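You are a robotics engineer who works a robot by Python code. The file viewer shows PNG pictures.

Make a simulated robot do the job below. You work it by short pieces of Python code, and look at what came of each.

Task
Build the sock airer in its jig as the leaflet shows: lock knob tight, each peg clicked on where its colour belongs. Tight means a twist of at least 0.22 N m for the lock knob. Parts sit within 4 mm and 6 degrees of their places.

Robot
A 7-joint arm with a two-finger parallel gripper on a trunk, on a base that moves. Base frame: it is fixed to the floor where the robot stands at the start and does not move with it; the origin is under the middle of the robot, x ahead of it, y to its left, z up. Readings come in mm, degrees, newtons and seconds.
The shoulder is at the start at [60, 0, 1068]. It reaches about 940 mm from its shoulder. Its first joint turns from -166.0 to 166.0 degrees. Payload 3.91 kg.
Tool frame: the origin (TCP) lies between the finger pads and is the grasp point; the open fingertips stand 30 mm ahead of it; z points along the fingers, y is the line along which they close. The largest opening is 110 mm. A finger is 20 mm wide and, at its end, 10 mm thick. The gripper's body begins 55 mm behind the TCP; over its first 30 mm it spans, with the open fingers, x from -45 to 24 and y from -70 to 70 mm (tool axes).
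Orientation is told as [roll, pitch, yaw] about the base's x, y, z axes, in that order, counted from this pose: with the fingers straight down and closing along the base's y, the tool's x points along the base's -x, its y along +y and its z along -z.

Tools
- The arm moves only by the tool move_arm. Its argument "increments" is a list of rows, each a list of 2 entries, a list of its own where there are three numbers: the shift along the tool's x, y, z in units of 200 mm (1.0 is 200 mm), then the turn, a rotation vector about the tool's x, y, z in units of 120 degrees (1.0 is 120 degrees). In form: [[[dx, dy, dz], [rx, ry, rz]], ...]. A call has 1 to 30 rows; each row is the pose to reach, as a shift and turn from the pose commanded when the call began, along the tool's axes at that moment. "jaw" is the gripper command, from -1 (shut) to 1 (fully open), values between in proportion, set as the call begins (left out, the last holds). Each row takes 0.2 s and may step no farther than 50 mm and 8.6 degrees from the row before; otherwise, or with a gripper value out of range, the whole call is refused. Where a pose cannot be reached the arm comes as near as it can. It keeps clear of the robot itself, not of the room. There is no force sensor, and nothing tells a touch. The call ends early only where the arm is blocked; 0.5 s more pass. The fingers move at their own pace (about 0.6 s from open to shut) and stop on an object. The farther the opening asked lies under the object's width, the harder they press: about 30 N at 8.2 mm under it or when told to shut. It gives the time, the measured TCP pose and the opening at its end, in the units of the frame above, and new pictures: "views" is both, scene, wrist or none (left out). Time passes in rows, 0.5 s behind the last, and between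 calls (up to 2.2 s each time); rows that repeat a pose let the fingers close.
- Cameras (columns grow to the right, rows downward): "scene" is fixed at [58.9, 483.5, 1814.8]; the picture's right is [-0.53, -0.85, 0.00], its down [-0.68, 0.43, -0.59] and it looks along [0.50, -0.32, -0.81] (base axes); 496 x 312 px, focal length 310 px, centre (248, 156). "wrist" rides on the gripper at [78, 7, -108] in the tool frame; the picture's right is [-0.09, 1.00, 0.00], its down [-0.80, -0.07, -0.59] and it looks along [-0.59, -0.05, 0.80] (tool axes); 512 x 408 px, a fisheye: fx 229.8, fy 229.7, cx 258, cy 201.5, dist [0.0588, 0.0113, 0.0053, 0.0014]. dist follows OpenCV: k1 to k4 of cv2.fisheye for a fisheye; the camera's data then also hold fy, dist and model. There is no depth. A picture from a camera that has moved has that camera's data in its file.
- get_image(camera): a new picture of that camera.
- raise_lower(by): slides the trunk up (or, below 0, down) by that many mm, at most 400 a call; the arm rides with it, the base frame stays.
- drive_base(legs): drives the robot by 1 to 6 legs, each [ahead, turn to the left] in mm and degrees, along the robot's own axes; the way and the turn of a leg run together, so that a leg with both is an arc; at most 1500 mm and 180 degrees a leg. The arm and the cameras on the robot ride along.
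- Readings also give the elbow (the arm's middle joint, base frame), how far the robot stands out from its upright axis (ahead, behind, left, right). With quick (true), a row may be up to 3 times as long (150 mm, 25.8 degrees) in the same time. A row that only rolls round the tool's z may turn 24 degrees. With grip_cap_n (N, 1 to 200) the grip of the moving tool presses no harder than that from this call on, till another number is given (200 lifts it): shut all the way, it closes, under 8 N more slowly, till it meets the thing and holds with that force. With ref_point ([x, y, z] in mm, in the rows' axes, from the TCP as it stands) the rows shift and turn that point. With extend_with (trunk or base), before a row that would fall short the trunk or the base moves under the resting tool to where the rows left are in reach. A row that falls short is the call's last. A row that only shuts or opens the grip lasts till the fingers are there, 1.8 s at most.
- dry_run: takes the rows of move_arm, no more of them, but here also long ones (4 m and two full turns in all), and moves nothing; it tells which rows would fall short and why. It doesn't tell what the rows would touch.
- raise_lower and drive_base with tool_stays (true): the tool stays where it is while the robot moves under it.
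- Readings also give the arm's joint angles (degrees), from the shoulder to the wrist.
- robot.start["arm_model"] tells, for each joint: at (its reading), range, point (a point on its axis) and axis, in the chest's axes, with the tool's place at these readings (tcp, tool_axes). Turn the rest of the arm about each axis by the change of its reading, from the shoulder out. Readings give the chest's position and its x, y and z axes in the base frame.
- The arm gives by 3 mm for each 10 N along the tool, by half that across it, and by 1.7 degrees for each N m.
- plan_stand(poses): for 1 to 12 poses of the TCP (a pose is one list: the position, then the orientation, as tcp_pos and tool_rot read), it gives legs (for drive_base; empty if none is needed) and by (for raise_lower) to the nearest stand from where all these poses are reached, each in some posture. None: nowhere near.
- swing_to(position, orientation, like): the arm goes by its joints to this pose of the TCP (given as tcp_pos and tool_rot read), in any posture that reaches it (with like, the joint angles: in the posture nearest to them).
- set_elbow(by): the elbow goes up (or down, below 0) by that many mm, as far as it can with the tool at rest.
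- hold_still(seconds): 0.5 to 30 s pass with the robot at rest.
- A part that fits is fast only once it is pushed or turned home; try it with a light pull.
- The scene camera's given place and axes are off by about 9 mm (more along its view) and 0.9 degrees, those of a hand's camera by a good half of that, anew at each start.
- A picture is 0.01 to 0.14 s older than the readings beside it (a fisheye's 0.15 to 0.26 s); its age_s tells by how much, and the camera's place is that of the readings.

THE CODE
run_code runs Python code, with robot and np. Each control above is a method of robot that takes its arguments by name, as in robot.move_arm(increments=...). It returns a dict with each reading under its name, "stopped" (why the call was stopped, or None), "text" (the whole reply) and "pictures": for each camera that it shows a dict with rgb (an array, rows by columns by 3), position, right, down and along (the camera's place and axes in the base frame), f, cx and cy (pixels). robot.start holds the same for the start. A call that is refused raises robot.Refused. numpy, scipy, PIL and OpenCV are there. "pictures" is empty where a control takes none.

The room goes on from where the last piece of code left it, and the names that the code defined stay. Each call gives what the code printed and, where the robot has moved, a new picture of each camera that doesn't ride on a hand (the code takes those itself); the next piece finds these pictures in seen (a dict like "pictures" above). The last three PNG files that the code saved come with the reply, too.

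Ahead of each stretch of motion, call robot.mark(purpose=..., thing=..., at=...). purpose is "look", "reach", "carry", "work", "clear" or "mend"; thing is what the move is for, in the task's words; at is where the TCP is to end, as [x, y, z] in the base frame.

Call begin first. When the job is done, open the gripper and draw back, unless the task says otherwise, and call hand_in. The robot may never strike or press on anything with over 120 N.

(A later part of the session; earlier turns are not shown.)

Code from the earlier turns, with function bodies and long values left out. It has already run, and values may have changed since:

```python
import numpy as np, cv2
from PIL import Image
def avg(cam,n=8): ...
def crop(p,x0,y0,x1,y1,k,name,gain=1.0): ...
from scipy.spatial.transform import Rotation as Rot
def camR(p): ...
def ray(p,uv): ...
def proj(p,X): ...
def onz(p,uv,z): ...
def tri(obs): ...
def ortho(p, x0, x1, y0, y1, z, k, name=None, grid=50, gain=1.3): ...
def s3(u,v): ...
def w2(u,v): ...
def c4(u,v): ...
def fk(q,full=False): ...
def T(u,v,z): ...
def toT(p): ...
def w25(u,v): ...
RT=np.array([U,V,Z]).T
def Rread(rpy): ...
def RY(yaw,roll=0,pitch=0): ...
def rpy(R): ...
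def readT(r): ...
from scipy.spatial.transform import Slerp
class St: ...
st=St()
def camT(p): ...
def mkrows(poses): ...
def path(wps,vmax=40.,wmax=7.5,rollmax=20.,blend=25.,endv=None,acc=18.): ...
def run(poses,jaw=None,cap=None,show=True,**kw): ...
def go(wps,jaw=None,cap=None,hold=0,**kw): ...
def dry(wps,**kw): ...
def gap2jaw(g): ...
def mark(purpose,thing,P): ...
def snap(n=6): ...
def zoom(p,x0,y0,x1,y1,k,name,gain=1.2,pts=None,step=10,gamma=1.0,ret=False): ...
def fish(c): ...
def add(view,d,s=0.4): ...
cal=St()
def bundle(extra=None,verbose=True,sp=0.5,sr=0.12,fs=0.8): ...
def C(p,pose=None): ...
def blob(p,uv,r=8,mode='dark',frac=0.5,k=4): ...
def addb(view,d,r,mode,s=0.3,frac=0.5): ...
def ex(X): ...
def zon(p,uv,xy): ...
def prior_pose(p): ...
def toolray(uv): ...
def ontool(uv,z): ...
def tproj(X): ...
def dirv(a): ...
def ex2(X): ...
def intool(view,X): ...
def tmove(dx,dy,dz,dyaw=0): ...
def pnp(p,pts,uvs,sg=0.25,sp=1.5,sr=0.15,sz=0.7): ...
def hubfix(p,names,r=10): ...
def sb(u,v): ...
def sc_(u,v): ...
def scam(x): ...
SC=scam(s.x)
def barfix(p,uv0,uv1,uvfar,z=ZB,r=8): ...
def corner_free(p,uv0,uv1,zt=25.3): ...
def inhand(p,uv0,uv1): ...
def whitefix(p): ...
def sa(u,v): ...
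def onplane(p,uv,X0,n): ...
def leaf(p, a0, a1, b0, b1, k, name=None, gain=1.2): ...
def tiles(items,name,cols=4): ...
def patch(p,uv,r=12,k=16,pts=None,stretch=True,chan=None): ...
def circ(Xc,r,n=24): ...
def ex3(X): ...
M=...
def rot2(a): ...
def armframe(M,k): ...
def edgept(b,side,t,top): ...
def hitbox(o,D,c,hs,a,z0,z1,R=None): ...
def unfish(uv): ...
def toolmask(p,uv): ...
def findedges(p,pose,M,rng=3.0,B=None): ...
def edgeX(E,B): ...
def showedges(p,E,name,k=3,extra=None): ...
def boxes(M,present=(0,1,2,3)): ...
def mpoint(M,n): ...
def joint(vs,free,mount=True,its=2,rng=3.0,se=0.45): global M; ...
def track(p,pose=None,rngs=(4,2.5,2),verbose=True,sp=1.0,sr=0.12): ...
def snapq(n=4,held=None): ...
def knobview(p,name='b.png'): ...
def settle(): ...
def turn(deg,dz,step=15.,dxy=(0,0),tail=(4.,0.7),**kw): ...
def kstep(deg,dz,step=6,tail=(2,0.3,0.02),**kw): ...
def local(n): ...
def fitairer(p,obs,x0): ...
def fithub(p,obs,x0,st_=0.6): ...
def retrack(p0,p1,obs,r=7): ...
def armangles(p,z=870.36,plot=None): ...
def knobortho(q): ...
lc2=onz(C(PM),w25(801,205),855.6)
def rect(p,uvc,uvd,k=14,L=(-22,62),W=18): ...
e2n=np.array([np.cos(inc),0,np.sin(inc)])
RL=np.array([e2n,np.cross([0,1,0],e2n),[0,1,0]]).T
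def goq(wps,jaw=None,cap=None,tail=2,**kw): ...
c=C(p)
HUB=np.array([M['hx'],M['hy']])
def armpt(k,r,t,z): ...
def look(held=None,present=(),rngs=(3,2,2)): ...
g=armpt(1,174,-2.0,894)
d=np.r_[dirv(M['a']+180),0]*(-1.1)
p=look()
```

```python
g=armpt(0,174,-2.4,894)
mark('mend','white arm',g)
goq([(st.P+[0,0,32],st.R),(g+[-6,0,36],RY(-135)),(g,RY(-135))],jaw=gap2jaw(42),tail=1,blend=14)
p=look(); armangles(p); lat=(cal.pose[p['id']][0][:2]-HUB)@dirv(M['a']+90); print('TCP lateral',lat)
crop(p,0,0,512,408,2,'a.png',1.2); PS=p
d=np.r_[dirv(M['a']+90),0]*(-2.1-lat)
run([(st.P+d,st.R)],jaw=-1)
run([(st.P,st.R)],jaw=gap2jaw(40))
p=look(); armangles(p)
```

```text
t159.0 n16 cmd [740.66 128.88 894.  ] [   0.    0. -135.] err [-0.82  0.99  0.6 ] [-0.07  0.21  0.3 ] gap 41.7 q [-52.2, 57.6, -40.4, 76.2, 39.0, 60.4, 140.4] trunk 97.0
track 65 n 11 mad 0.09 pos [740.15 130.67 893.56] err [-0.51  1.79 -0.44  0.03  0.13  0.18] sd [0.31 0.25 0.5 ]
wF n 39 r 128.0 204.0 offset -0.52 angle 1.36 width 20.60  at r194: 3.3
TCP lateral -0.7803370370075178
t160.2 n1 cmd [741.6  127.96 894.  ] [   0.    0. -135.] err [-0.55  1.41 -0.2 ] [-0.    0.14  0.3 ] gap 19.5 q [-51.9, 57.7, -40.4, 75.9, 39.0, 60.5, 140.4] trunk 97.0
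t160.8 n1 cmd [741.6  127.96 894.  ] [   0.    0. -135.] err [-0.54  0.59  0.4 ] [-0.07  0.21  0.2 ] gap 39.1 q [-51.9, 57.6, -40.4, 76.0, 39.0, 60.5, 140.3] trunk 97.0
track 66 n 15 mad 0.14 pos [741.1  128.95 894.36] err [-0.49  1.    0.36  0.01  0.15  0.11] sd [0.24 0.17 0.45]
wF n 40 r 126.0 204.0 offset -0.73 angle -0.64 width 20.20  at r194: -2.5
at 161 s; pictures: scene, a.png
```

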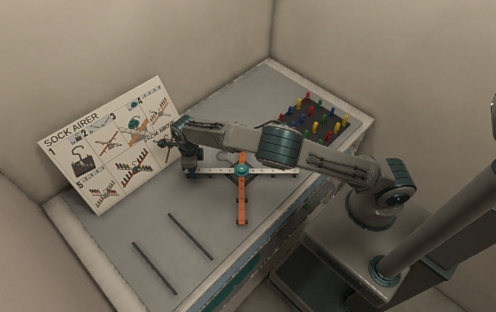

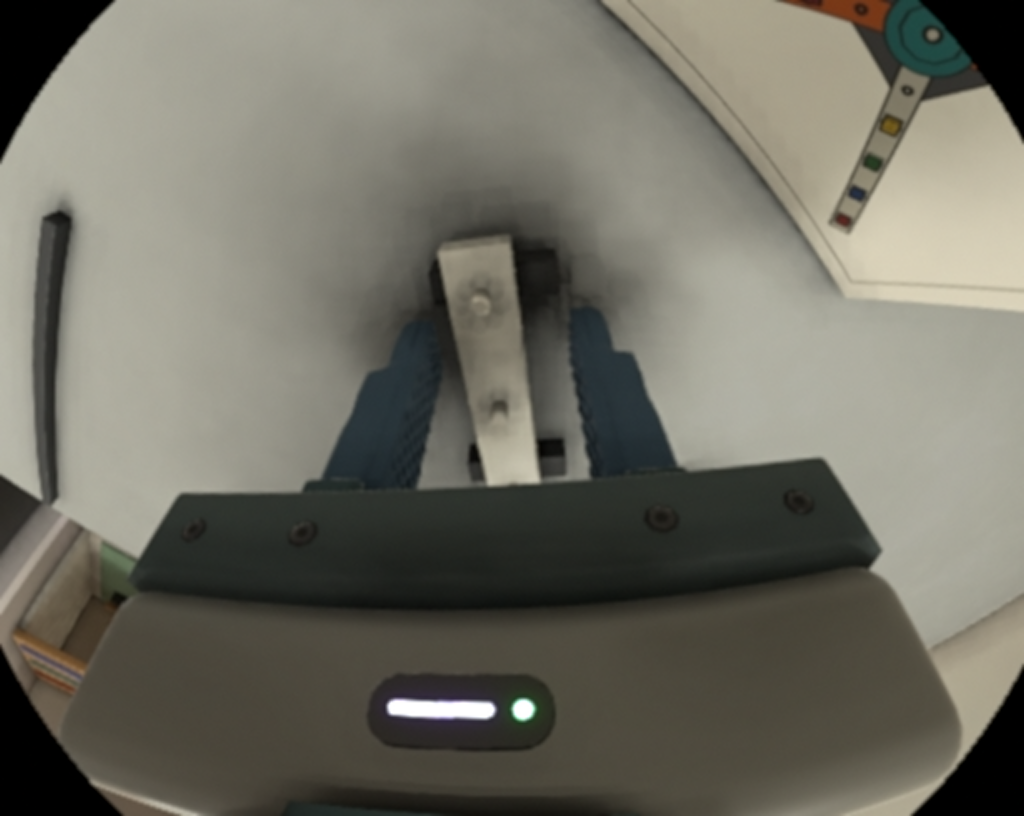

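```python
def hullpts(gap):
    P=[]
    def box(x,y,z,n=4):
        for a in np.linspace(*x,n):
            for b in np.linspace(*y,n):
                for c in np.linspace(*z,n): P.append((a,b,c))
    box((-10,10),(gap/2,gap/2+16),(-55,30)); box((-10,10),(-gap/2-16,-gap/2),(-55,30))
    box((-45,24),(-54,54),(-100,-55),5); box((55,105),(-18,35),(-130,-85)); box((-55,55),(-55,55),(-255,-100),5)
    return np.array(P)
def leafdist(Xw,corner):
    d=Xw-corner; a=d@e2n; b=d[:,1]; n=d@np.cross([0,1,0],e2n)
    return np.sqrt(np.maximum(0,np.maximum(-a,a-302))**2+np.maximum(0,np.maximum(-b,b-421))**2+np.maximum(0,np.maximum(-n,n-3))**2)
def clearance(ps,gap,corner):
    Hp=hullpts(gap); out=[]
    for P,R in ps:
        Xw=P+Hp@R.T; out.append((leafdist(Xw,corner).min(),Xw[:,2].min(),Xw[:,0].max()))
    return np.array(out)
GL=lc2+e2n*105+np.cross([0,1,0],e2n)*1.5
Rmid=Slerp([0,1],Rot.from_matrix([RY(-115),RL]))(0.35).as_matrix()
wp=[(st.P+[0,0,40],st.R),([770,-10,975],Rmid),([875,-25,955],RL),(GL+[0,-55,0],RL)]
ps=path(wp,wmax=8.3,endv=5,blend=18); cl=clearance(ps,40,lc2); print(cl.T.round(0))
print(robot.dry_run(increments=mkrows(ps))['text'])
assert cl[:,0].min()>15
mark('mend','leaflet',GL+[0,-5,0])
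run(ps+[ps[-1]]); print(st.last['elbow'],toT(np.array(st.last['elbow'])))
p=snapq(n=6); PT_=p; crop(p,0,0,512,408,2.5,'a.png',1.2)
```

```text
[[ 66.  76.  74.  72.  72.  79.  78.  68.  58.  50.  44.  42.  41.  39.  32.  31.]
 [881. 905. 911. 917. 924. 932. 934. 931. 929. 928. 925. 912. 898. 879. 872. 871.]
 [841. 841. 842. 844. 846. 849. 859. 873. 888. 902. 916. 930. 944. 958. 969. 972.]]
every row is in reach
t164.5 n17 cmd [889.18  -7.7  945.78] [ -90.   60. -180.] err [-0.27 -0.88 -0.38] [-0.15 -0.    0.14] gap 39.1 q [3.4, 77.9, 0.6, 46.0, 87.4, 92.5, 86.0] trunk 97.0
[608.2, -50.6, 1110.2] [ 578.57 -194.22 1110.2 ]
at 165 s; pictures: scene, a.png
```

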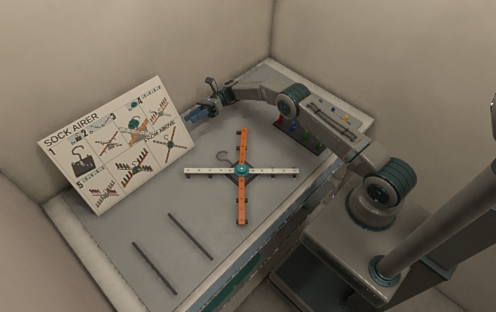

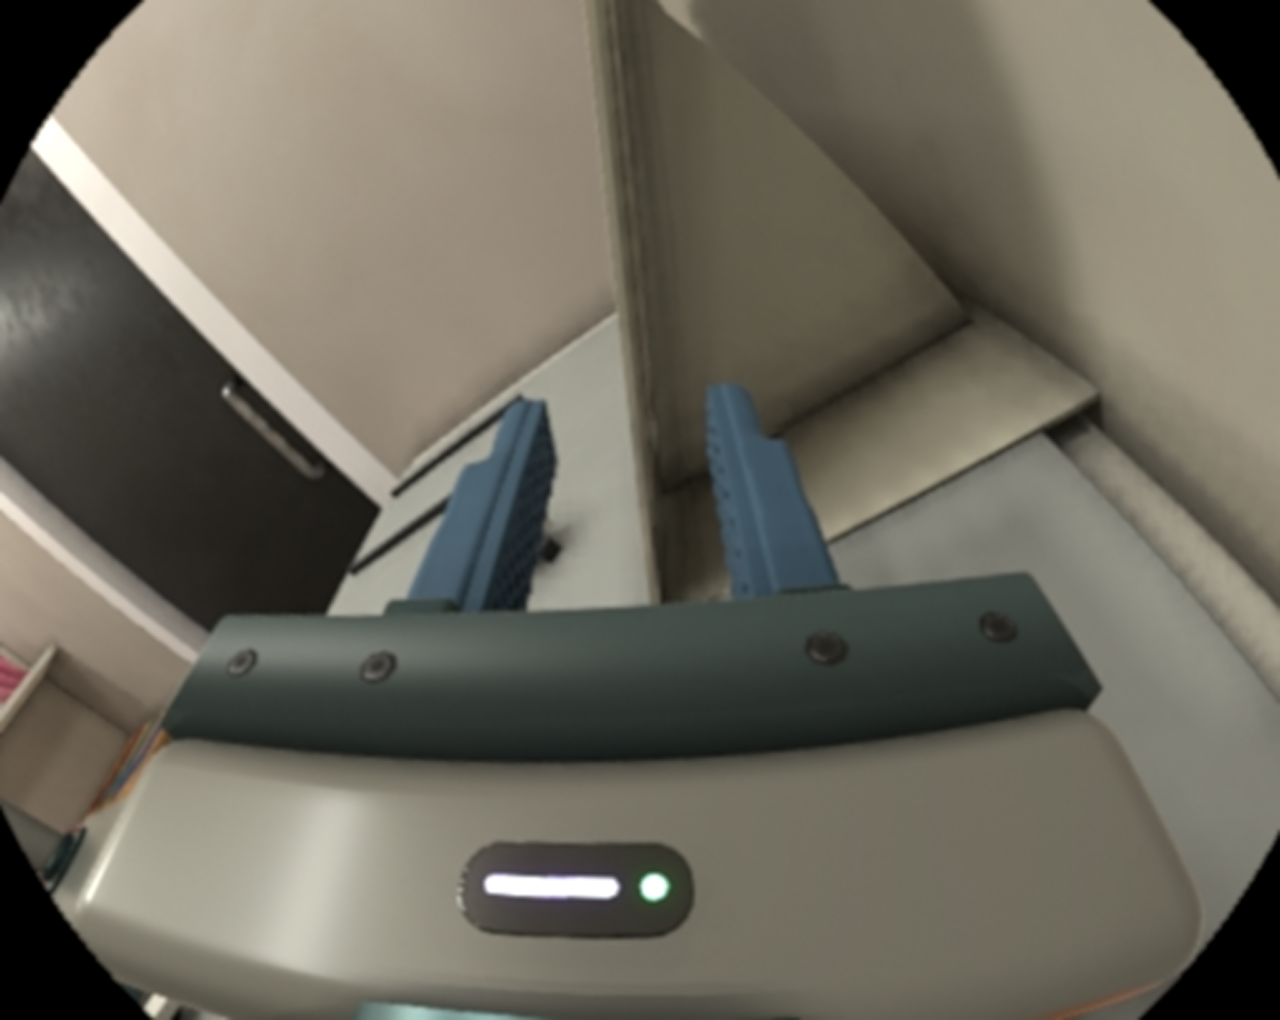

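```python
c=C(PT_)
print('wedge base',[onz(c,w25(*uv),854.5) for uv in [(668,490),(800,425),(972,320)]])
print('foot edge',[onz(c,w25(*uv),854) for uv in [(835,540),(1098,395)]])
for uv in [(585,10),(603,10),(614,300),(632,300),(646,595),(660,595)]:
    print(uv,ontool(w25(*uv),55))
zoom(PT_,215,0,300,250,5,'b.png',1.5)
```

```text
wedge base [array([844.91, 134.53, 854.5 ]), array([920.16, 127.45, 854.5 ]), array([1017.56,  134.44,  854.5 ])]
foot edge [array([914.84,  47.44, 854.  ]), array([1025.8 ,   49.07,  854.  ])]
(585, 10) [101.17  -1.14  55.  ]
(603, 10) [100.66   3.05  55.  ]
(614, 300) [26.49 -1.96 55.  ]
(632, 300) [26.03  2.94 55.  ]
(646, 595) [-87.01  -2.81  55.  ]
(660, 595) [-87.5    2.55  55.  ]
at 165 s; pictures: b.png
```

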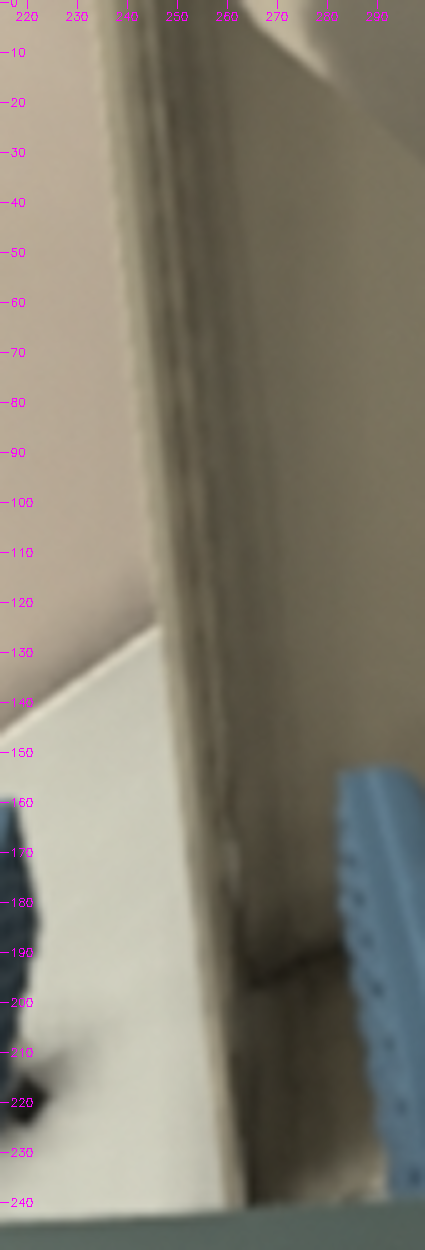

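```python
goq([(st.P+[0.3,80,0],st.R)],vmax=25,acc=12,tail=0)
run([(st.P,st.R)],jaw=-1,cap=200)
mark('mend','leaflet',st.P+[-47,-8,0])
goq([(st.P+[-47,-8,0.5],st.R)],vmax=8,acc=3,endv=2,tail=1)
S5=avg('scene',6); S5c=dict(SC); S5c['rgb']=S5['rgb']
t=np.hstack([ortho(SC,650,1050,-50,620,856,1.1,None),ortho(S5c,650,1050,-50,620,856,1.1,None)]); Image.fromarray(t).save('b.png')
```

```text
t166.1 n5 cmd [889.48  72.3  945.78] [ -90.   60. -180.] err [-1.39  0.46 -1.18] [-0.15 -0.    0.14] gap 39.1 q [-3.1, 78.1, 1.4, 45.7, 90.5, 86.6, 86.1] trunk 97.0
t166.7 n1 cmd [889.48  72.3  945.78] [ -90.   60. -180.] err [-1.8   0.87  0.72] [0.05 0.   0.39] gap 2.8 q [-3.0, 78.2, 1.5, 45.6, 90.4, 86.9, 86.1] trunk 97.0
t168.7 n9 cmd [842.48  64.3  946.28] [ -90.   60. -180.] err [ 0.83 -0.72  0.02] [ 0.05 -0.   -0.31] gap 3.0 q [-1.8, 69.4, 2.3, 65.5, 90.5, 86.5, 75.0] trunk 97.0
at 169 s; pictures: scene, b.png
```

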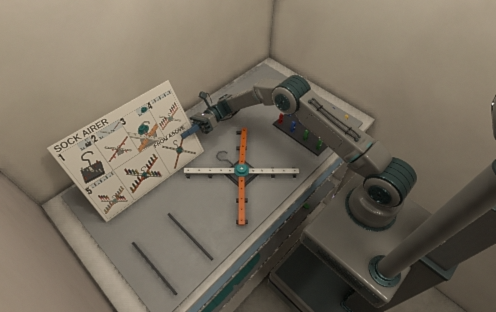

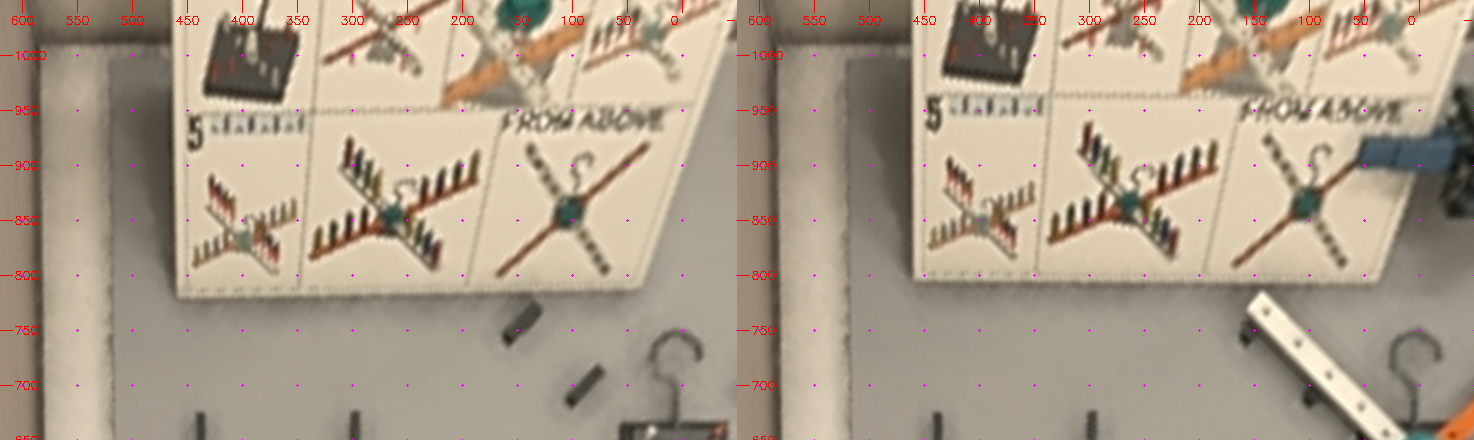

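```python
lc3=np.array([789.5,39.2,855.6])
mark('clear','leaflet',st.P+[0,-80,0])
run([(st.P,st.R)],jaw=gap2jaw(40))
g=armpt(3,174,-3.0,894)
Rmid=Slerp([0,1],Rot.from_matrix([RL,RY(-44.5)]))(0.55).as_matrix()
wp=[(st.P+[0,-85,4],st.R),([800,-75,975],Rmid),(g+[0,0,50],RY(-44.5)),(g,RY(-44.5))]
ps=path(wp,wmax=8.3,endv=4,blend=14); cl=clearance(ps,50,lc3); print(cl.T.round(0))
print(robot.dry_run(increments=mkrows(ps))['text'])
assert cl[3:,0].min()>15
mark('mend','orange arm',g)
run(ps+[ps[-1]],jaw=gap2jaw(48))
p=look(); armangles(p); lat=(cal.pose[p['id']][0][:2]-HUB)@dirv(M['a']); print('TCP lateral',lat)
crop(p,0,0,512,408,2,'a.png',1.2)
```

```text
t169.3 n1 cmd [842.48  64.3  946.28] [ -90.   60. -180.] err [-0.07  0.22 -0.48] [-0.  -0.  -0.1] gap 40.0 q [-1.9, 69.6, 2.3, 65.3, 90.3, 86.7, 75.1] trunk 97.0
[[ 22.  21.  36.  39.  43.  49.  54.  60.  67.  75.  83.  91. 100. 109. 119. 128. 128. 125. 124.]
 [872. 874. 878. 894. 910. 923. 933. 936. 939. 942. 940. 935. 930. 924. 919. 915. 890. 868. 864.]
 [925. 925. 925. 930. 937. 940. 939. 935. 934. 934. 926. 914. 898. 878. 854. 828. 817. 817. 817.]]
every row is in reach
t173.4 n20 cmd [ 738.78 -117.64  894.  ] [  0.    0.  -44.5] err [-1.69  0.74 -1.2 ] [-0.14  0.14 -0.1 ] gap 48.0 q [-27.6, 45.0, -30.6, 96.4, 29.2, 47.1, 28.6] trunk 97.0
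track 68 n 25 mad 0.13 pos [ 737.62 -116.86  894.73] err [-1.16  0.77  0.73 -0.13  0.14 -0.07] sd [0.16 0.13 0.23]
oF n 56 r 78.0 188.0 offset -0.68 angle -3.91 width 20.20  at r194: -11.7
TCP lateral -3.2660581624670253
at 173 s; pictures: scene, a.png
```

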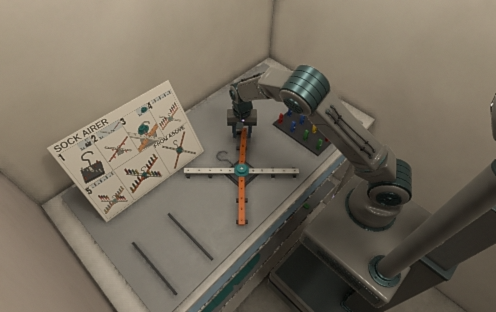

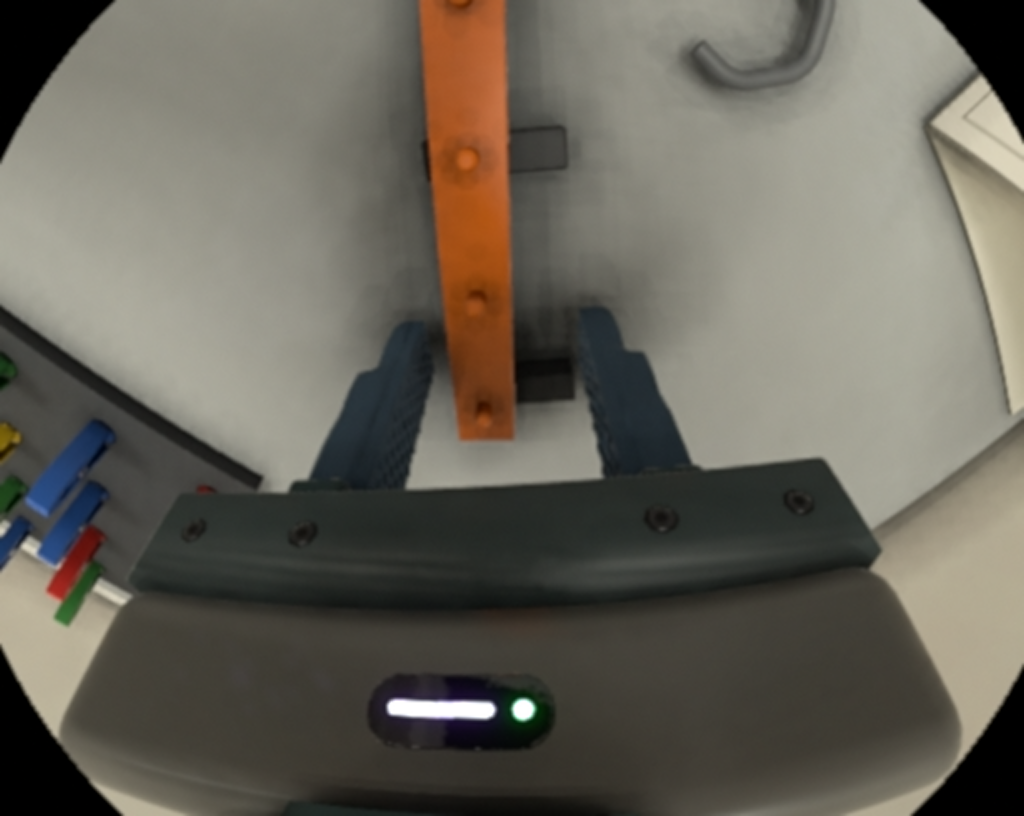

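```python
PH0=p
d=np.r_[dirv(M['a']),0]*(-1.5-lat)
run([(st.P+d,st.R)]*2,jaw=-1,cap=15)
p=look(); armangles(p); PH1=p
def hookshift(p0,p1):
    a=ortho(C(p0),690,755,-25,45,858,5,None,grid=0,gain=1.0).astype(np.float32).mean(2); b=ortho(C(p1),690,755,-25,45,858,5,None,grid=0,gain=1.0).astype(np.float32).mean(2)
    tiles([np.dstack([np.clip((x-50)*2,0,255).astype(np.uint8)]*3) for x in (a,b)],'b.png',2)
    t=a[30:150,130:300]; res=cv2.matchTemplate(b[5:175,105:325],t,cv2.TM_CCOEFF_NORMED); j=np.unravel_index(res.argmax(),res.shape); print('hook shift du,dv',-(j[0]-25)/5,-(j[1]-25)/5,res.max())
hookshift(PH0,PH1)
```

```text
t174.3 n2 cmd [ 740.02 -116.38  894.  ] [  0.    0.  -44.5] err [ 0.44 -0.21 -0.8 ] [ 0.07 -0.21 -0.2 ] gap 27.6 q [-27.5, 44.9, -30.4, 96.4, 29.4, 46.8, 28.5] trunk 97.0
track 69 n 20 mad 0.17 pos [ 739.04 -115.51  893.73] err [-0.98  0.87 -0.27  0.02 -0.04 -0.18] sd [0.16 0.14 0.31]
oF n 46 r 78.0 194.0 offset 0.44 angle -1.24 width 20.00  at r194: -3.1
hook shift du,dv 1.2 0.8 0.8806406
at 175 s; pictures: scene, b.png
```

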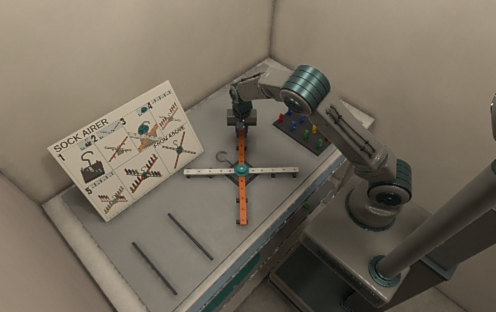

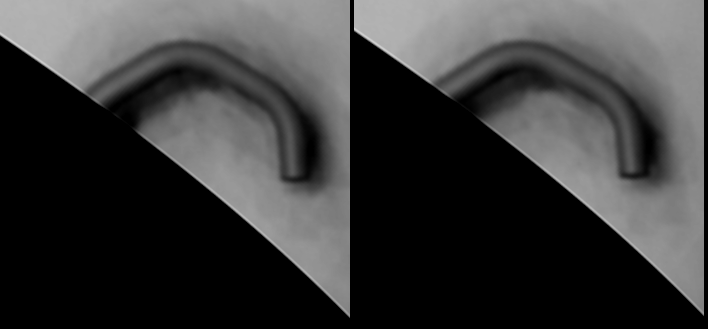

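```python
e=np.r_[dirv(M['a']),0]
run([(st.P+e*2.2,RY(-44.0)),(st.P+e*4.2,RY(-43.8)),(st.P+e*4.3,RY(-43.8)),(st.P+e*4.3,RY(-43.8))])
p=look(); armangles(p); hookshift(PH0,p)
```

```text
t175.7 n4 cmd [ 743.04 -113.31  894.  ] [  0.    0.  -43.8] err [-0.16 -0.16 -0.1 ] [-0.07  0.07  0.2 ] gap 19.2 q [-27.6, 45.3, -30.2, 95.4, 29.0, 47.3, 28.2] trunk 97.0
track 70 n 12 mad 0.14 pos [ 742.11 -112.76  893.36] err [-0.93  0.55 -0.64 -0.01  0.04  0.18] sd [0.16 0.17 0.61]
oF n 40 r 80.0 158.0 offset 1.03 angle 0.72 width 20.00  at r194: 3.1
hook shift du,dv 0.6 1.8 0.93695617
at 176 s; pictures: scene, b.png
```

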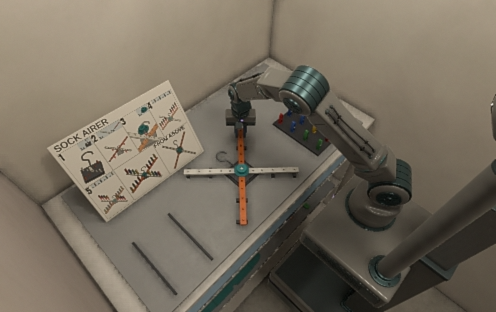

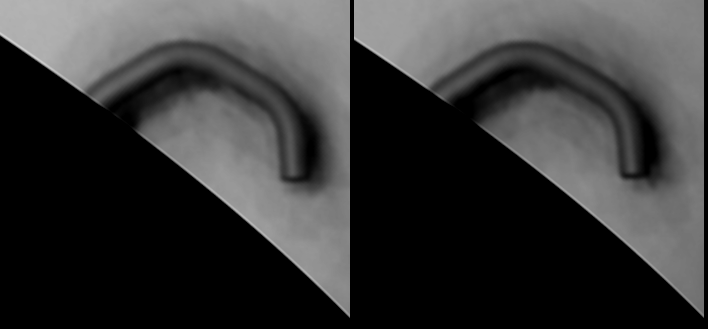

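```python
run([(st.P-e*1.4,RY(-44.2)),(st.P-e*2.8,RY(-44.6))])
run([(st.P,st.R)],jaw=gap2jaw(34),cap=200)
p=look(); armangles(p); hookshift(PH0,p)
S6=avg('scene',12); S6c=dict(SC); S6c['rgb']=S6['rgb']
im=ortho(S6c,400,840,-220,230,870.4,2.4,None,grid=0,gain=1.4)
for k in range(4):
    for t in (-10,10):
        a,b=armpt(k,30,t,0),armpt(k,210,t,0); f=lambda X:(int((230-X[1])*2.4),int((840-X[0])*2.4)); cv2.line(im,f(a),f(b),(0,255,255),1)
Image.fromarray(im).save('a.png')
```

```text
t176.4 n2 cmd [ 741.07 -115.31  894.  ] [  0.    0.  -44.6] err [-0.5   0.85 -1.4 ] [-0.    0.14  0.  ] gap 19.2 q [-27.6, 45.1, -30.4, 95.8, 29.2, 47.2, 28.8] trunk 97.0
t177.0 n1 cmd [ 741.07 -115.31  894.  ] [  0.    0.  -44.6] err [-0.45  1.05 -1.5 ] [-0.    0.14  0.  ] gap 34.4 q [-27.6, 45.2, -30.4, 95.8, 29.2, 47.2, 28.8] trunk 97.0
track 71 n 20 mad 0.12 pos [ 740.63 -113.74  893.75] err [-0.45  1.57 -0.25 -0.02  0.05  0.01] sd [0.16 0.15 0.26]
oF n 58 r 78.0 192.0 offset 1.16 angle -0.13 width 20.20  at r194: 0.8
hook shift du,dv 1.2 0.8 0.9285621
at 177 s; pictures: scene, b.png, a.png
```

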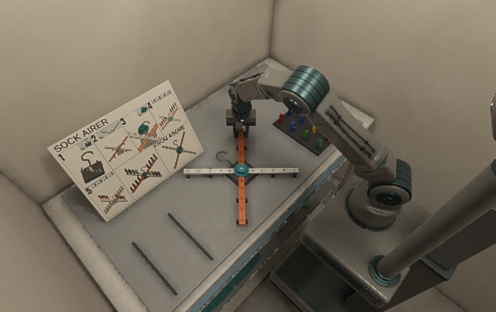

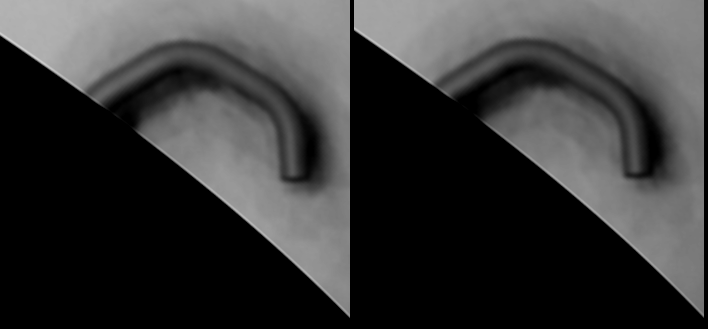

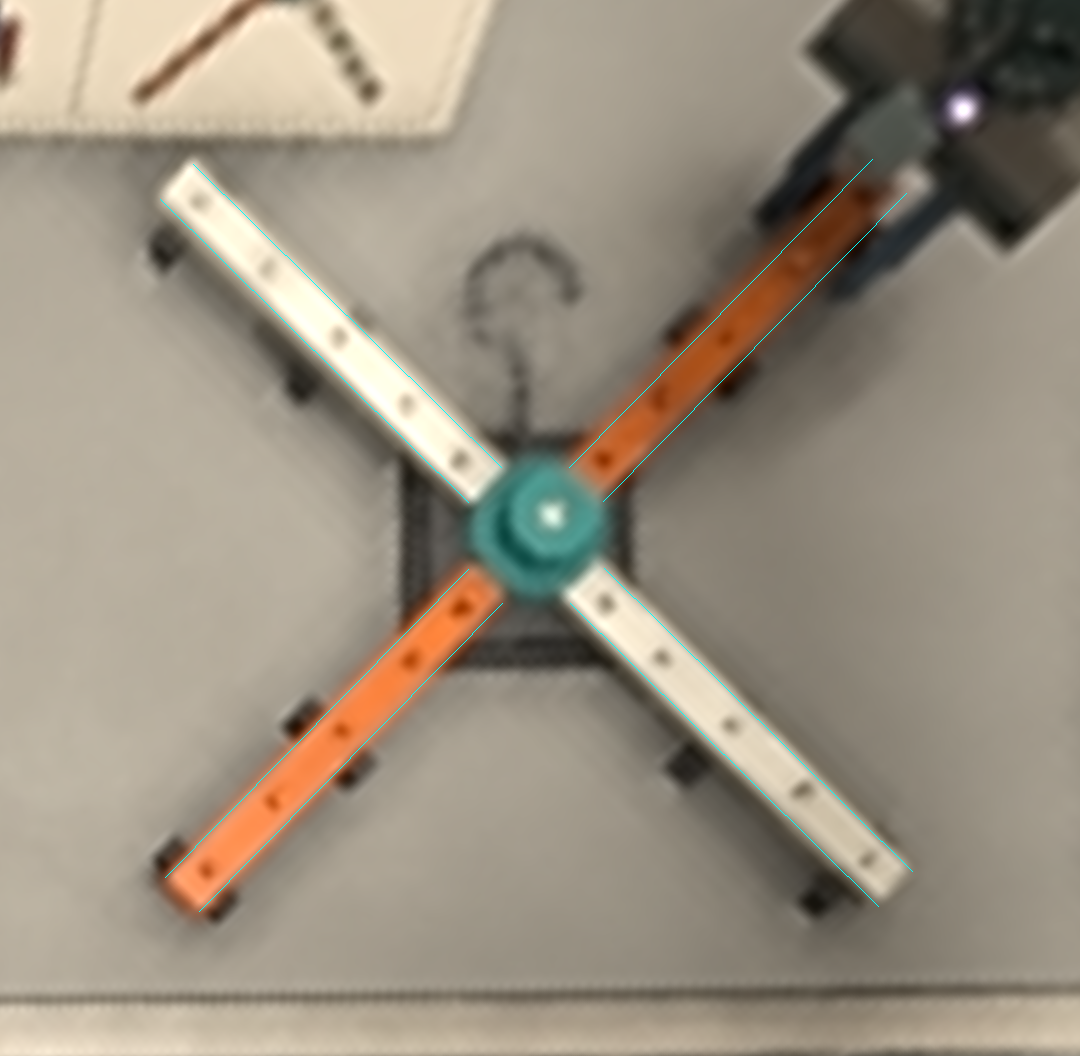

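```python
import inspect
zoom(st.views[0],0,0,512,408,2,'a.png',step=50)
zoom(st.views[9],0,0,512,408,2,'b.png',step=50)
s=avg('scene',8); zoom(s,0,0,496,312,2,'c.png',step=50)
```

```text
at 177 s; pictures: a.png, b.png, c.png
```

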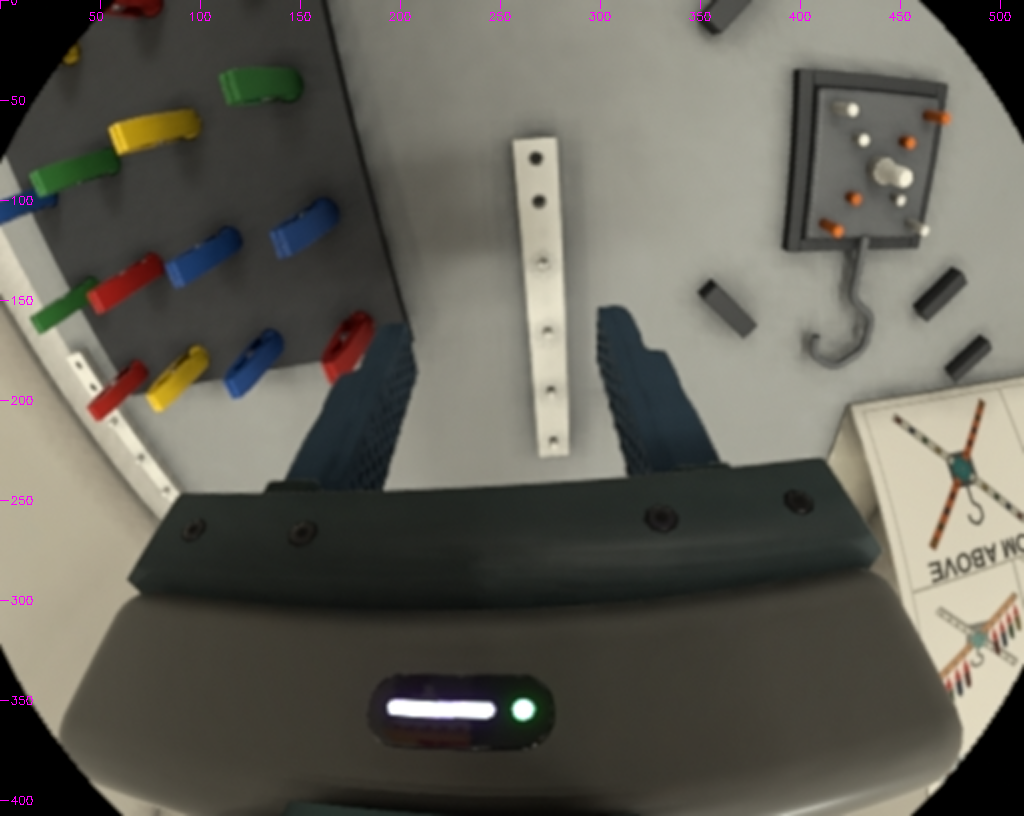

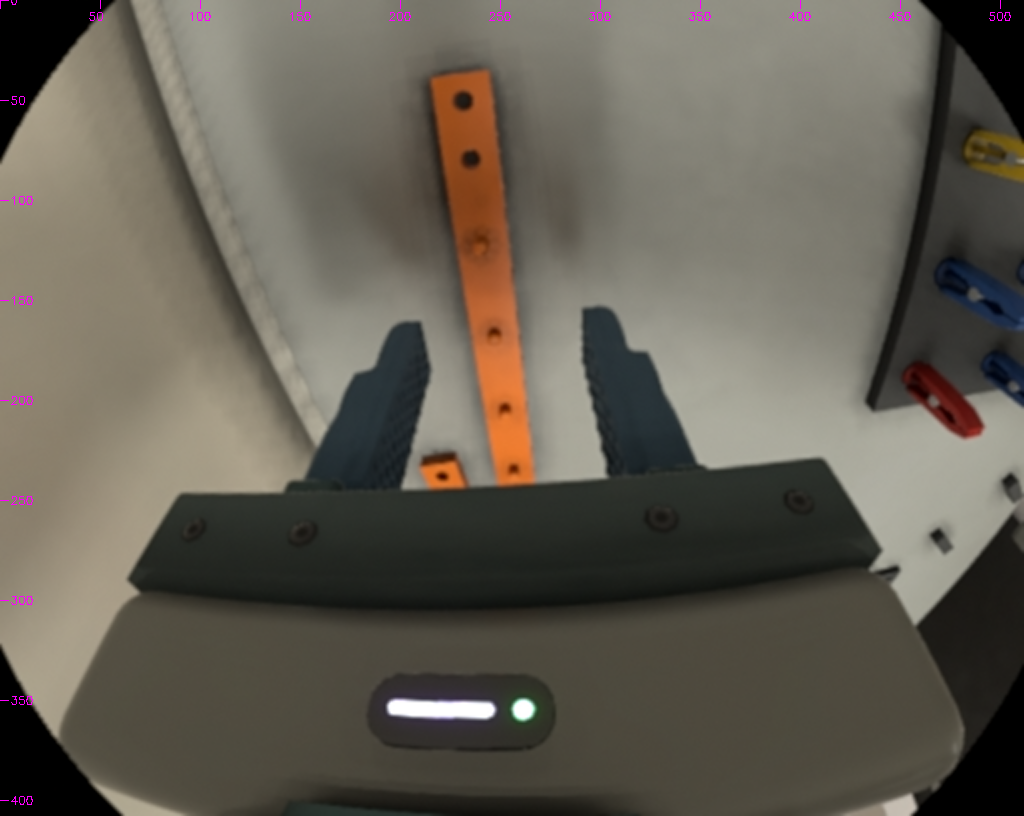

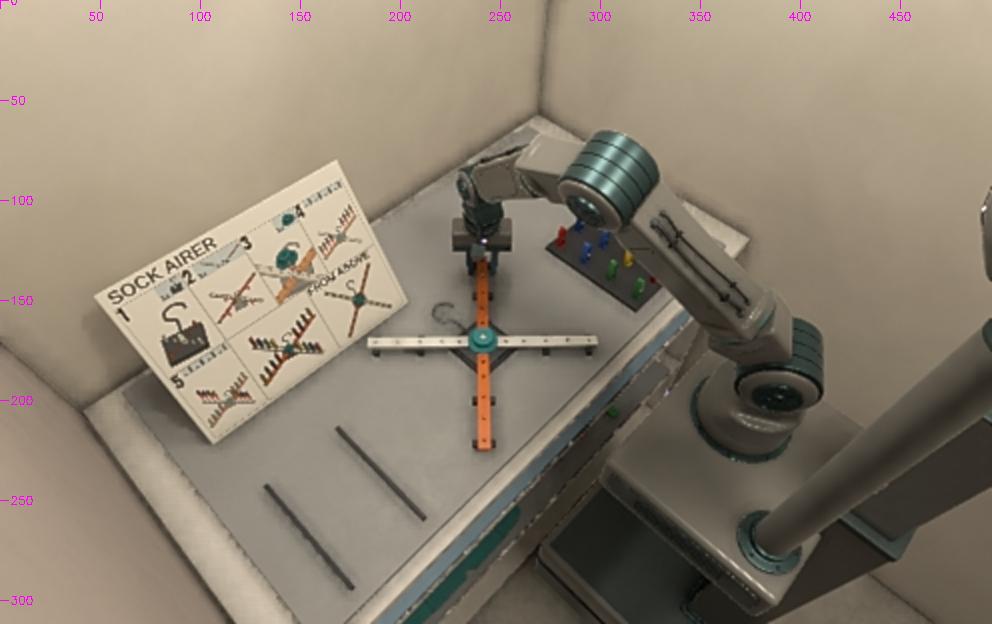

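```python
zoom(st.views[9],420,40,512,240,6,'a.png',gain=1.8,step=20)
zoom(st.views[1],0,0,220,230,4,'b.png',gain=1.6,step=20)
zoom(SC,0,0,496,312,2,'c.png',step=50)
for nm in ['P18','P19','W2T']:
    p=globals()[nm]; print(nm,p['position'],p['along'])
for i,p in enumerate(st.views):
    c=p; uv=proj(c,np.array([591,-374,890.]))
    if 0<uv[0]<512 and 0<uv[1]<260: print(i,p['cmd'][0],rpy(p['cmd'][1]),uv)
```

```text
P18 [ 658.14 -510.42 1045.6 ] [ 0.59 -0.05 -0.81]
P19 [ 655.31 -516.52  990.5 ] [ 0.59 -0.04 -0.8 ]
W2T [ 313.81 -408.55 1201.3 ] [ 0.59 -0.05 -0.8 ]
0 [ 650. -195.  985.] [ 0.  0. -3.] [ 78.22 117.42]
1 [ 678.  -179.3  915. ] [ 0.   0.  -2.5] [  1.7 119.2]
at 177 s; pictures: a.png, b.png, c.png
```

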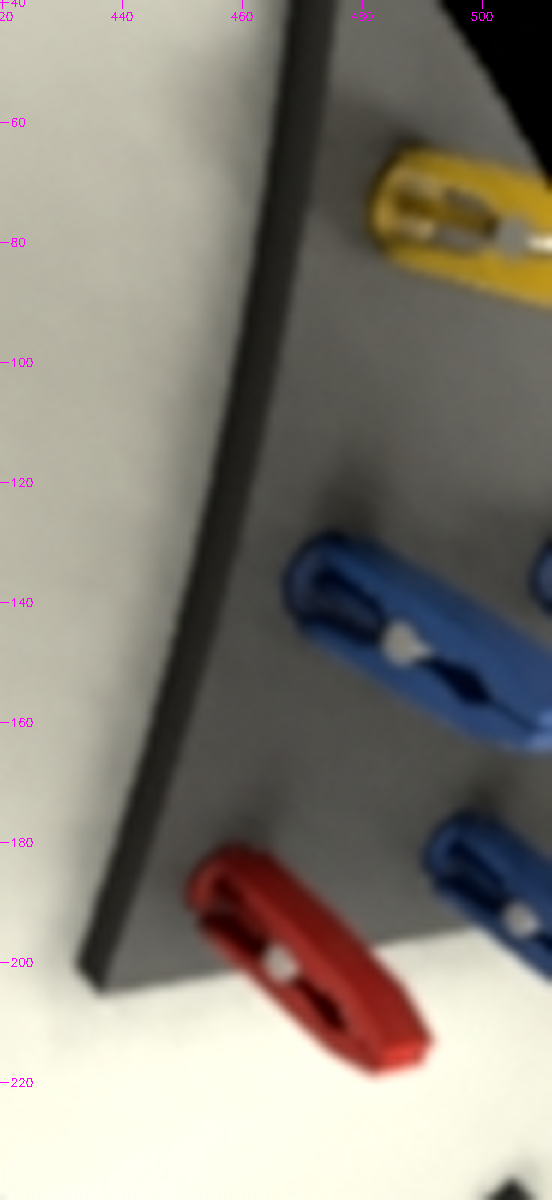

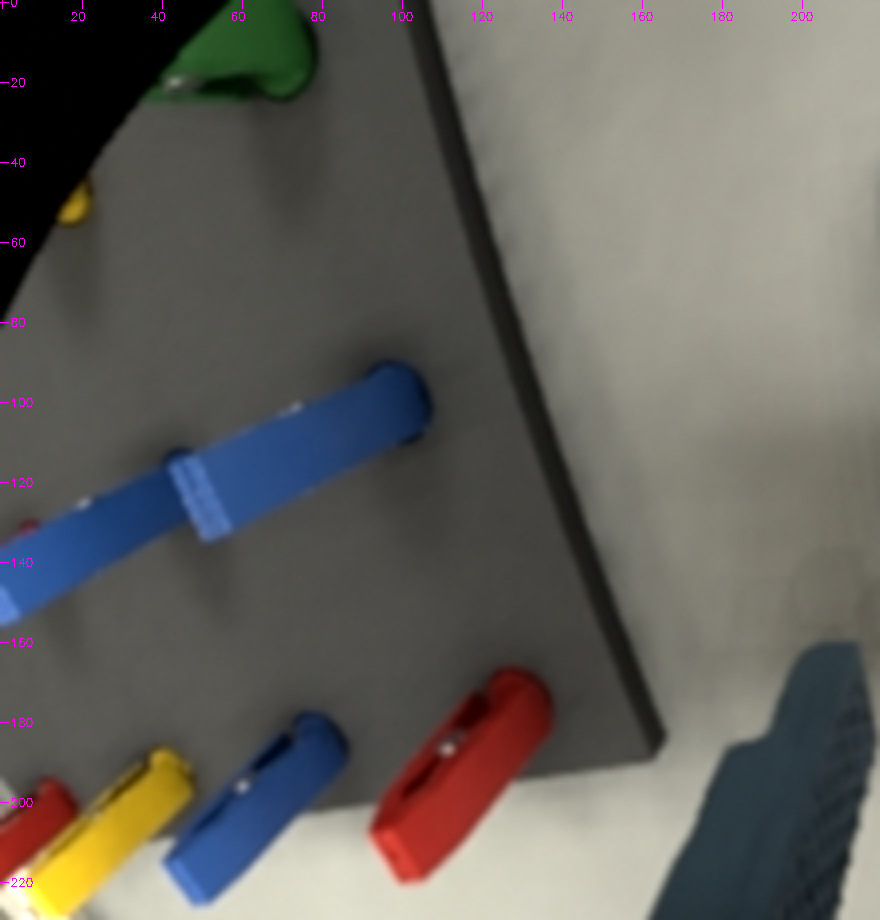

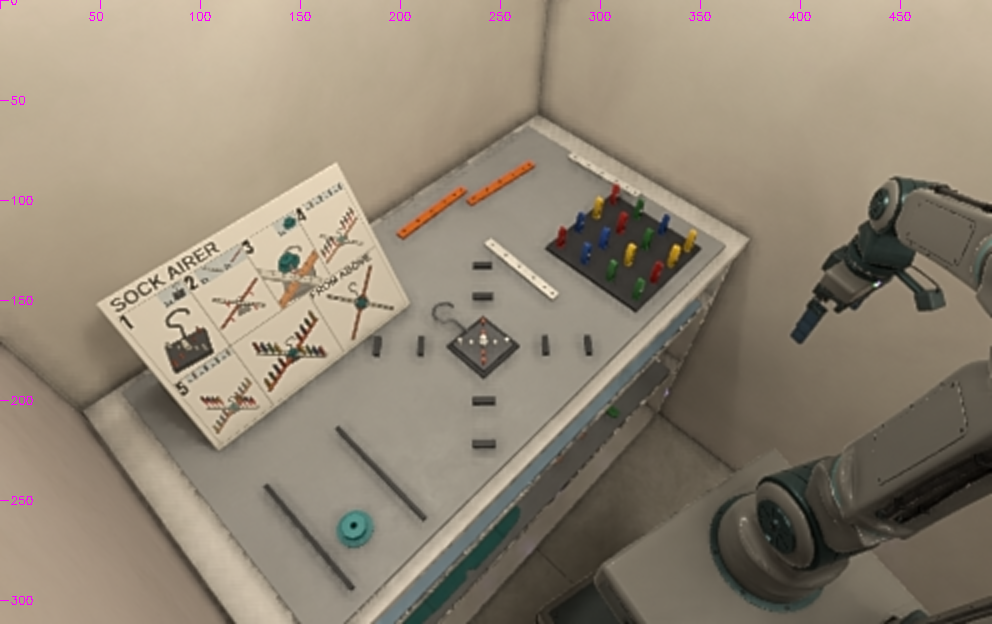

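```python
PU=[681,621,561,501]; PV=[-284,-344,-404,-464]
COL=[['red','blue','yellow','red'],['blue','blue','red','green'],['green','yellow','green','blue'],['green','red','yellow','yellow']]
p=C(st.views[0]); pts=[proj(p,np.array([u,v,z])) for u in PU for v in PV for z in (859,913.5)]
zoom(p,0,0,220,230,4,'a.png',gain=1.6,step=20,pts=pts)
pts=[proj(SC,np.array([u,v,z])) for u in PU for v in PV for z in (859,913.5)]
zoom(SC,265,80,360,165,9,'b.png',gain=1.6,step=20,pts=pts)
dry([(np.array([741.07,-115.31,960.]),st.R),(np.array([561,-344,975.]),RY(-90))],wmax=8.3,endv=4)
print(robot.plan_stand(poses=[list(map(float,np.r_[RT@np.array([u,v,916.]),0,0,-90+13.8])) for u in (501,681) for v in (-284,-464)])['text'])
```

```text
11
every row is in reach
legs: []
by: 0.0
at 177 s; pictures: scene, a.png, b.png
```

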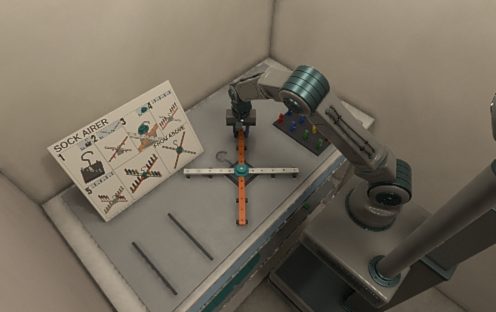

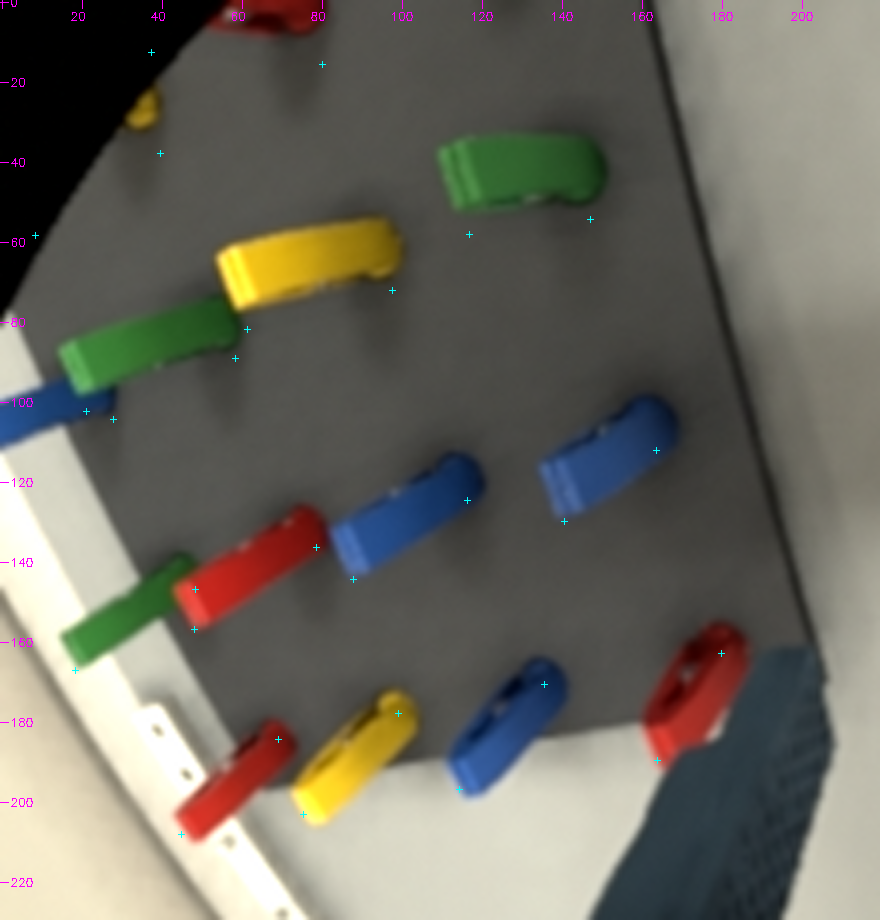

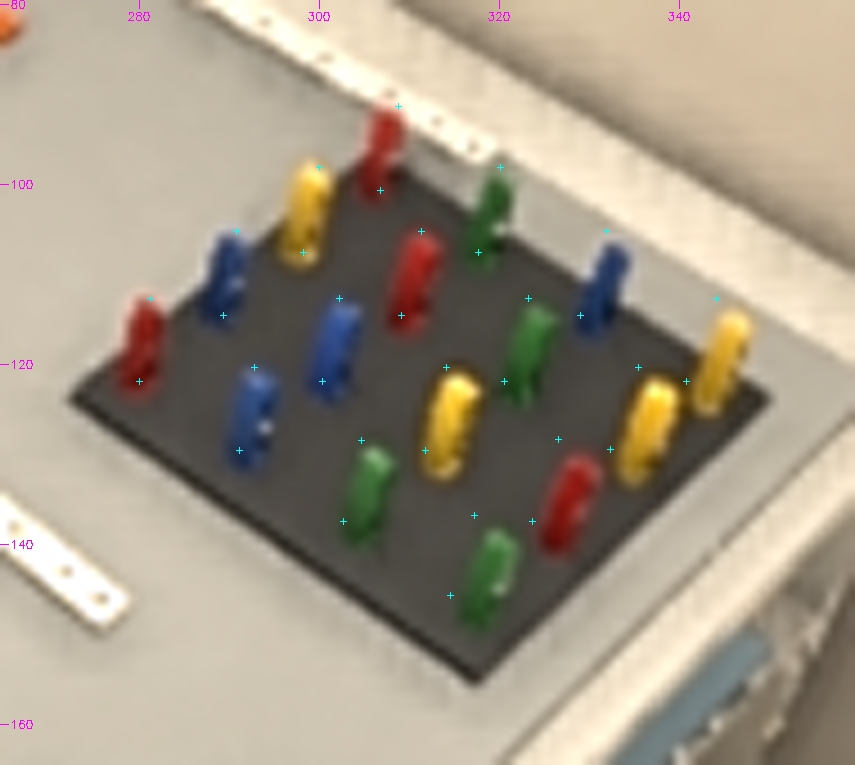

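```python
obs={(2,0):(453,178),(2,1):(233,281),(2,2):(74,369),(1,0):(558,488),(1,1):(348,551),(1,2):(190,605),(1,3):(74,649),(0,1):(465,775),(0,2):(309,805),(0,3):(189,824)}
p=C(st.views[0]); A=[];b=[]
for k,uv in obs.items():
    X=onz(p,(np.array(uv)+.5)/4-.5,913.5); print(k,X); A.append([1,k[0],k[1]]); b.append(X[:2])
G=np.linalg.lstsq(np.array(A,float),np.array(b),rcond=None)[0]; print(G); print(np.array(A)@G-b)
pts=[proj(SC,np.r_[np.array([1,i,j])@G,z]) for i in range(4) for j in range(4) for z in (859,913.5)]
zoom(SC,265,80,360,165,9,'b.png',gain=1.6,step=20,pts=pts)
```

```text
(2, 0) [ 550.02 -283.98  913.5 ]
(2, 1) [ 550.74 -342.99  913.5 ]
(2, 2) [ 550.92 -401.62  913.5 ]
(1, 0) [ 613.83 -282.71  913.5 ]
(1, 1) [ 614.42 -341.65  913.5 ]
(1, 2) [ 614.7  -400.84  913.5 ]
(1, 3) [ 615.07 -458.37  913.5 ]
(0, 1) [ 677.2  -339.63  913.5 ]
(0, 2) [ 678.48 -399.37  913.5 ]
(0, 3) [ 677.89 -456.68  913.5 ]
[[ 677.18 -281.35]
 [ -63.45   -1.47]
 [   0.4   -58.64]]
[[ 0.26 -0.32]
 [-0.06  0.06]
 [ 0.16  0.04]
 [-0.1  -0.11]
 [-0.29  0.19]
 [-0.18  0.74]
 [-0.14 -0.38]
 [ 0.38 -0.36]
 [-0.51  0.74]
 [ 0.49 -0.6 ]]
at 177 s; pictures: b.png
```

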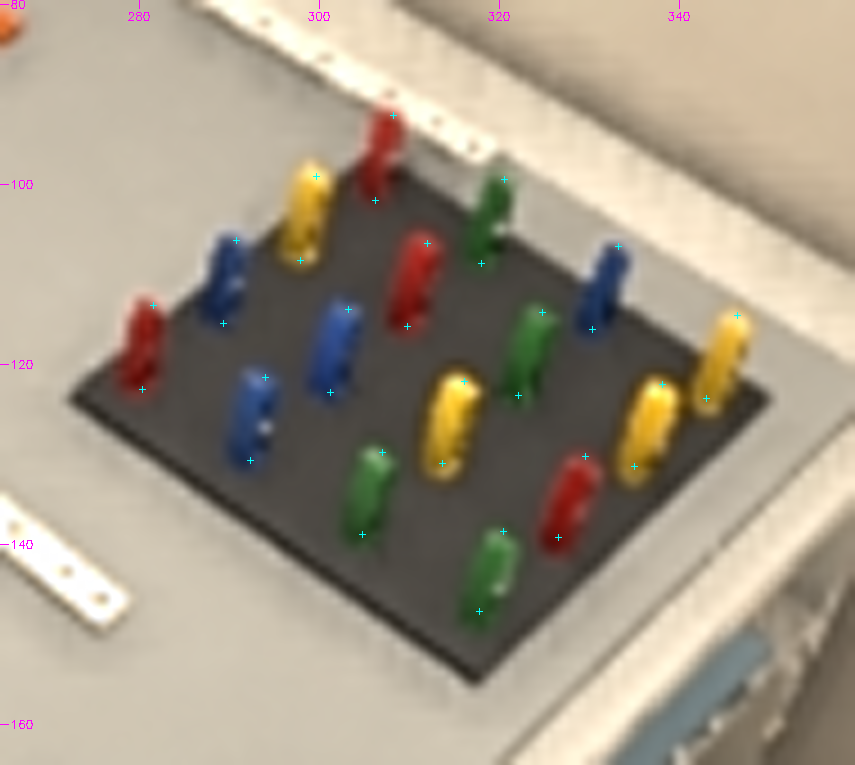

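```python
mark('reach','yellow peg',[551,-344.5,915])
goq([(np.array([738.,-119,955.]),RY(-46)),(np.array([565,-328,975.]),RY(-87)),(np.array([551,-344.5,960.]),RY(-89.5))],blend=22,tail=1)
p=snapq(); zoom(p,0,0,512,300,2,'a.png',gain=1.4,step=50); zoom(p,200,60,310,170,8,'b.png',gain=1.4,step=10)
```

```text
t179.5 n12 cmd [ 551.  -344.5  960. ] [  0.    0.  -89.5] err [-0.76 -0.3  -0.2 ] [0.3 0.2 0. ] gap 34.4 q [-17.0, 24.9, -50.4, 125.4, 29.0, 42.2, 36.3] trunk 97.0
at 180 s; pictures: scene, a.png, b.png
```

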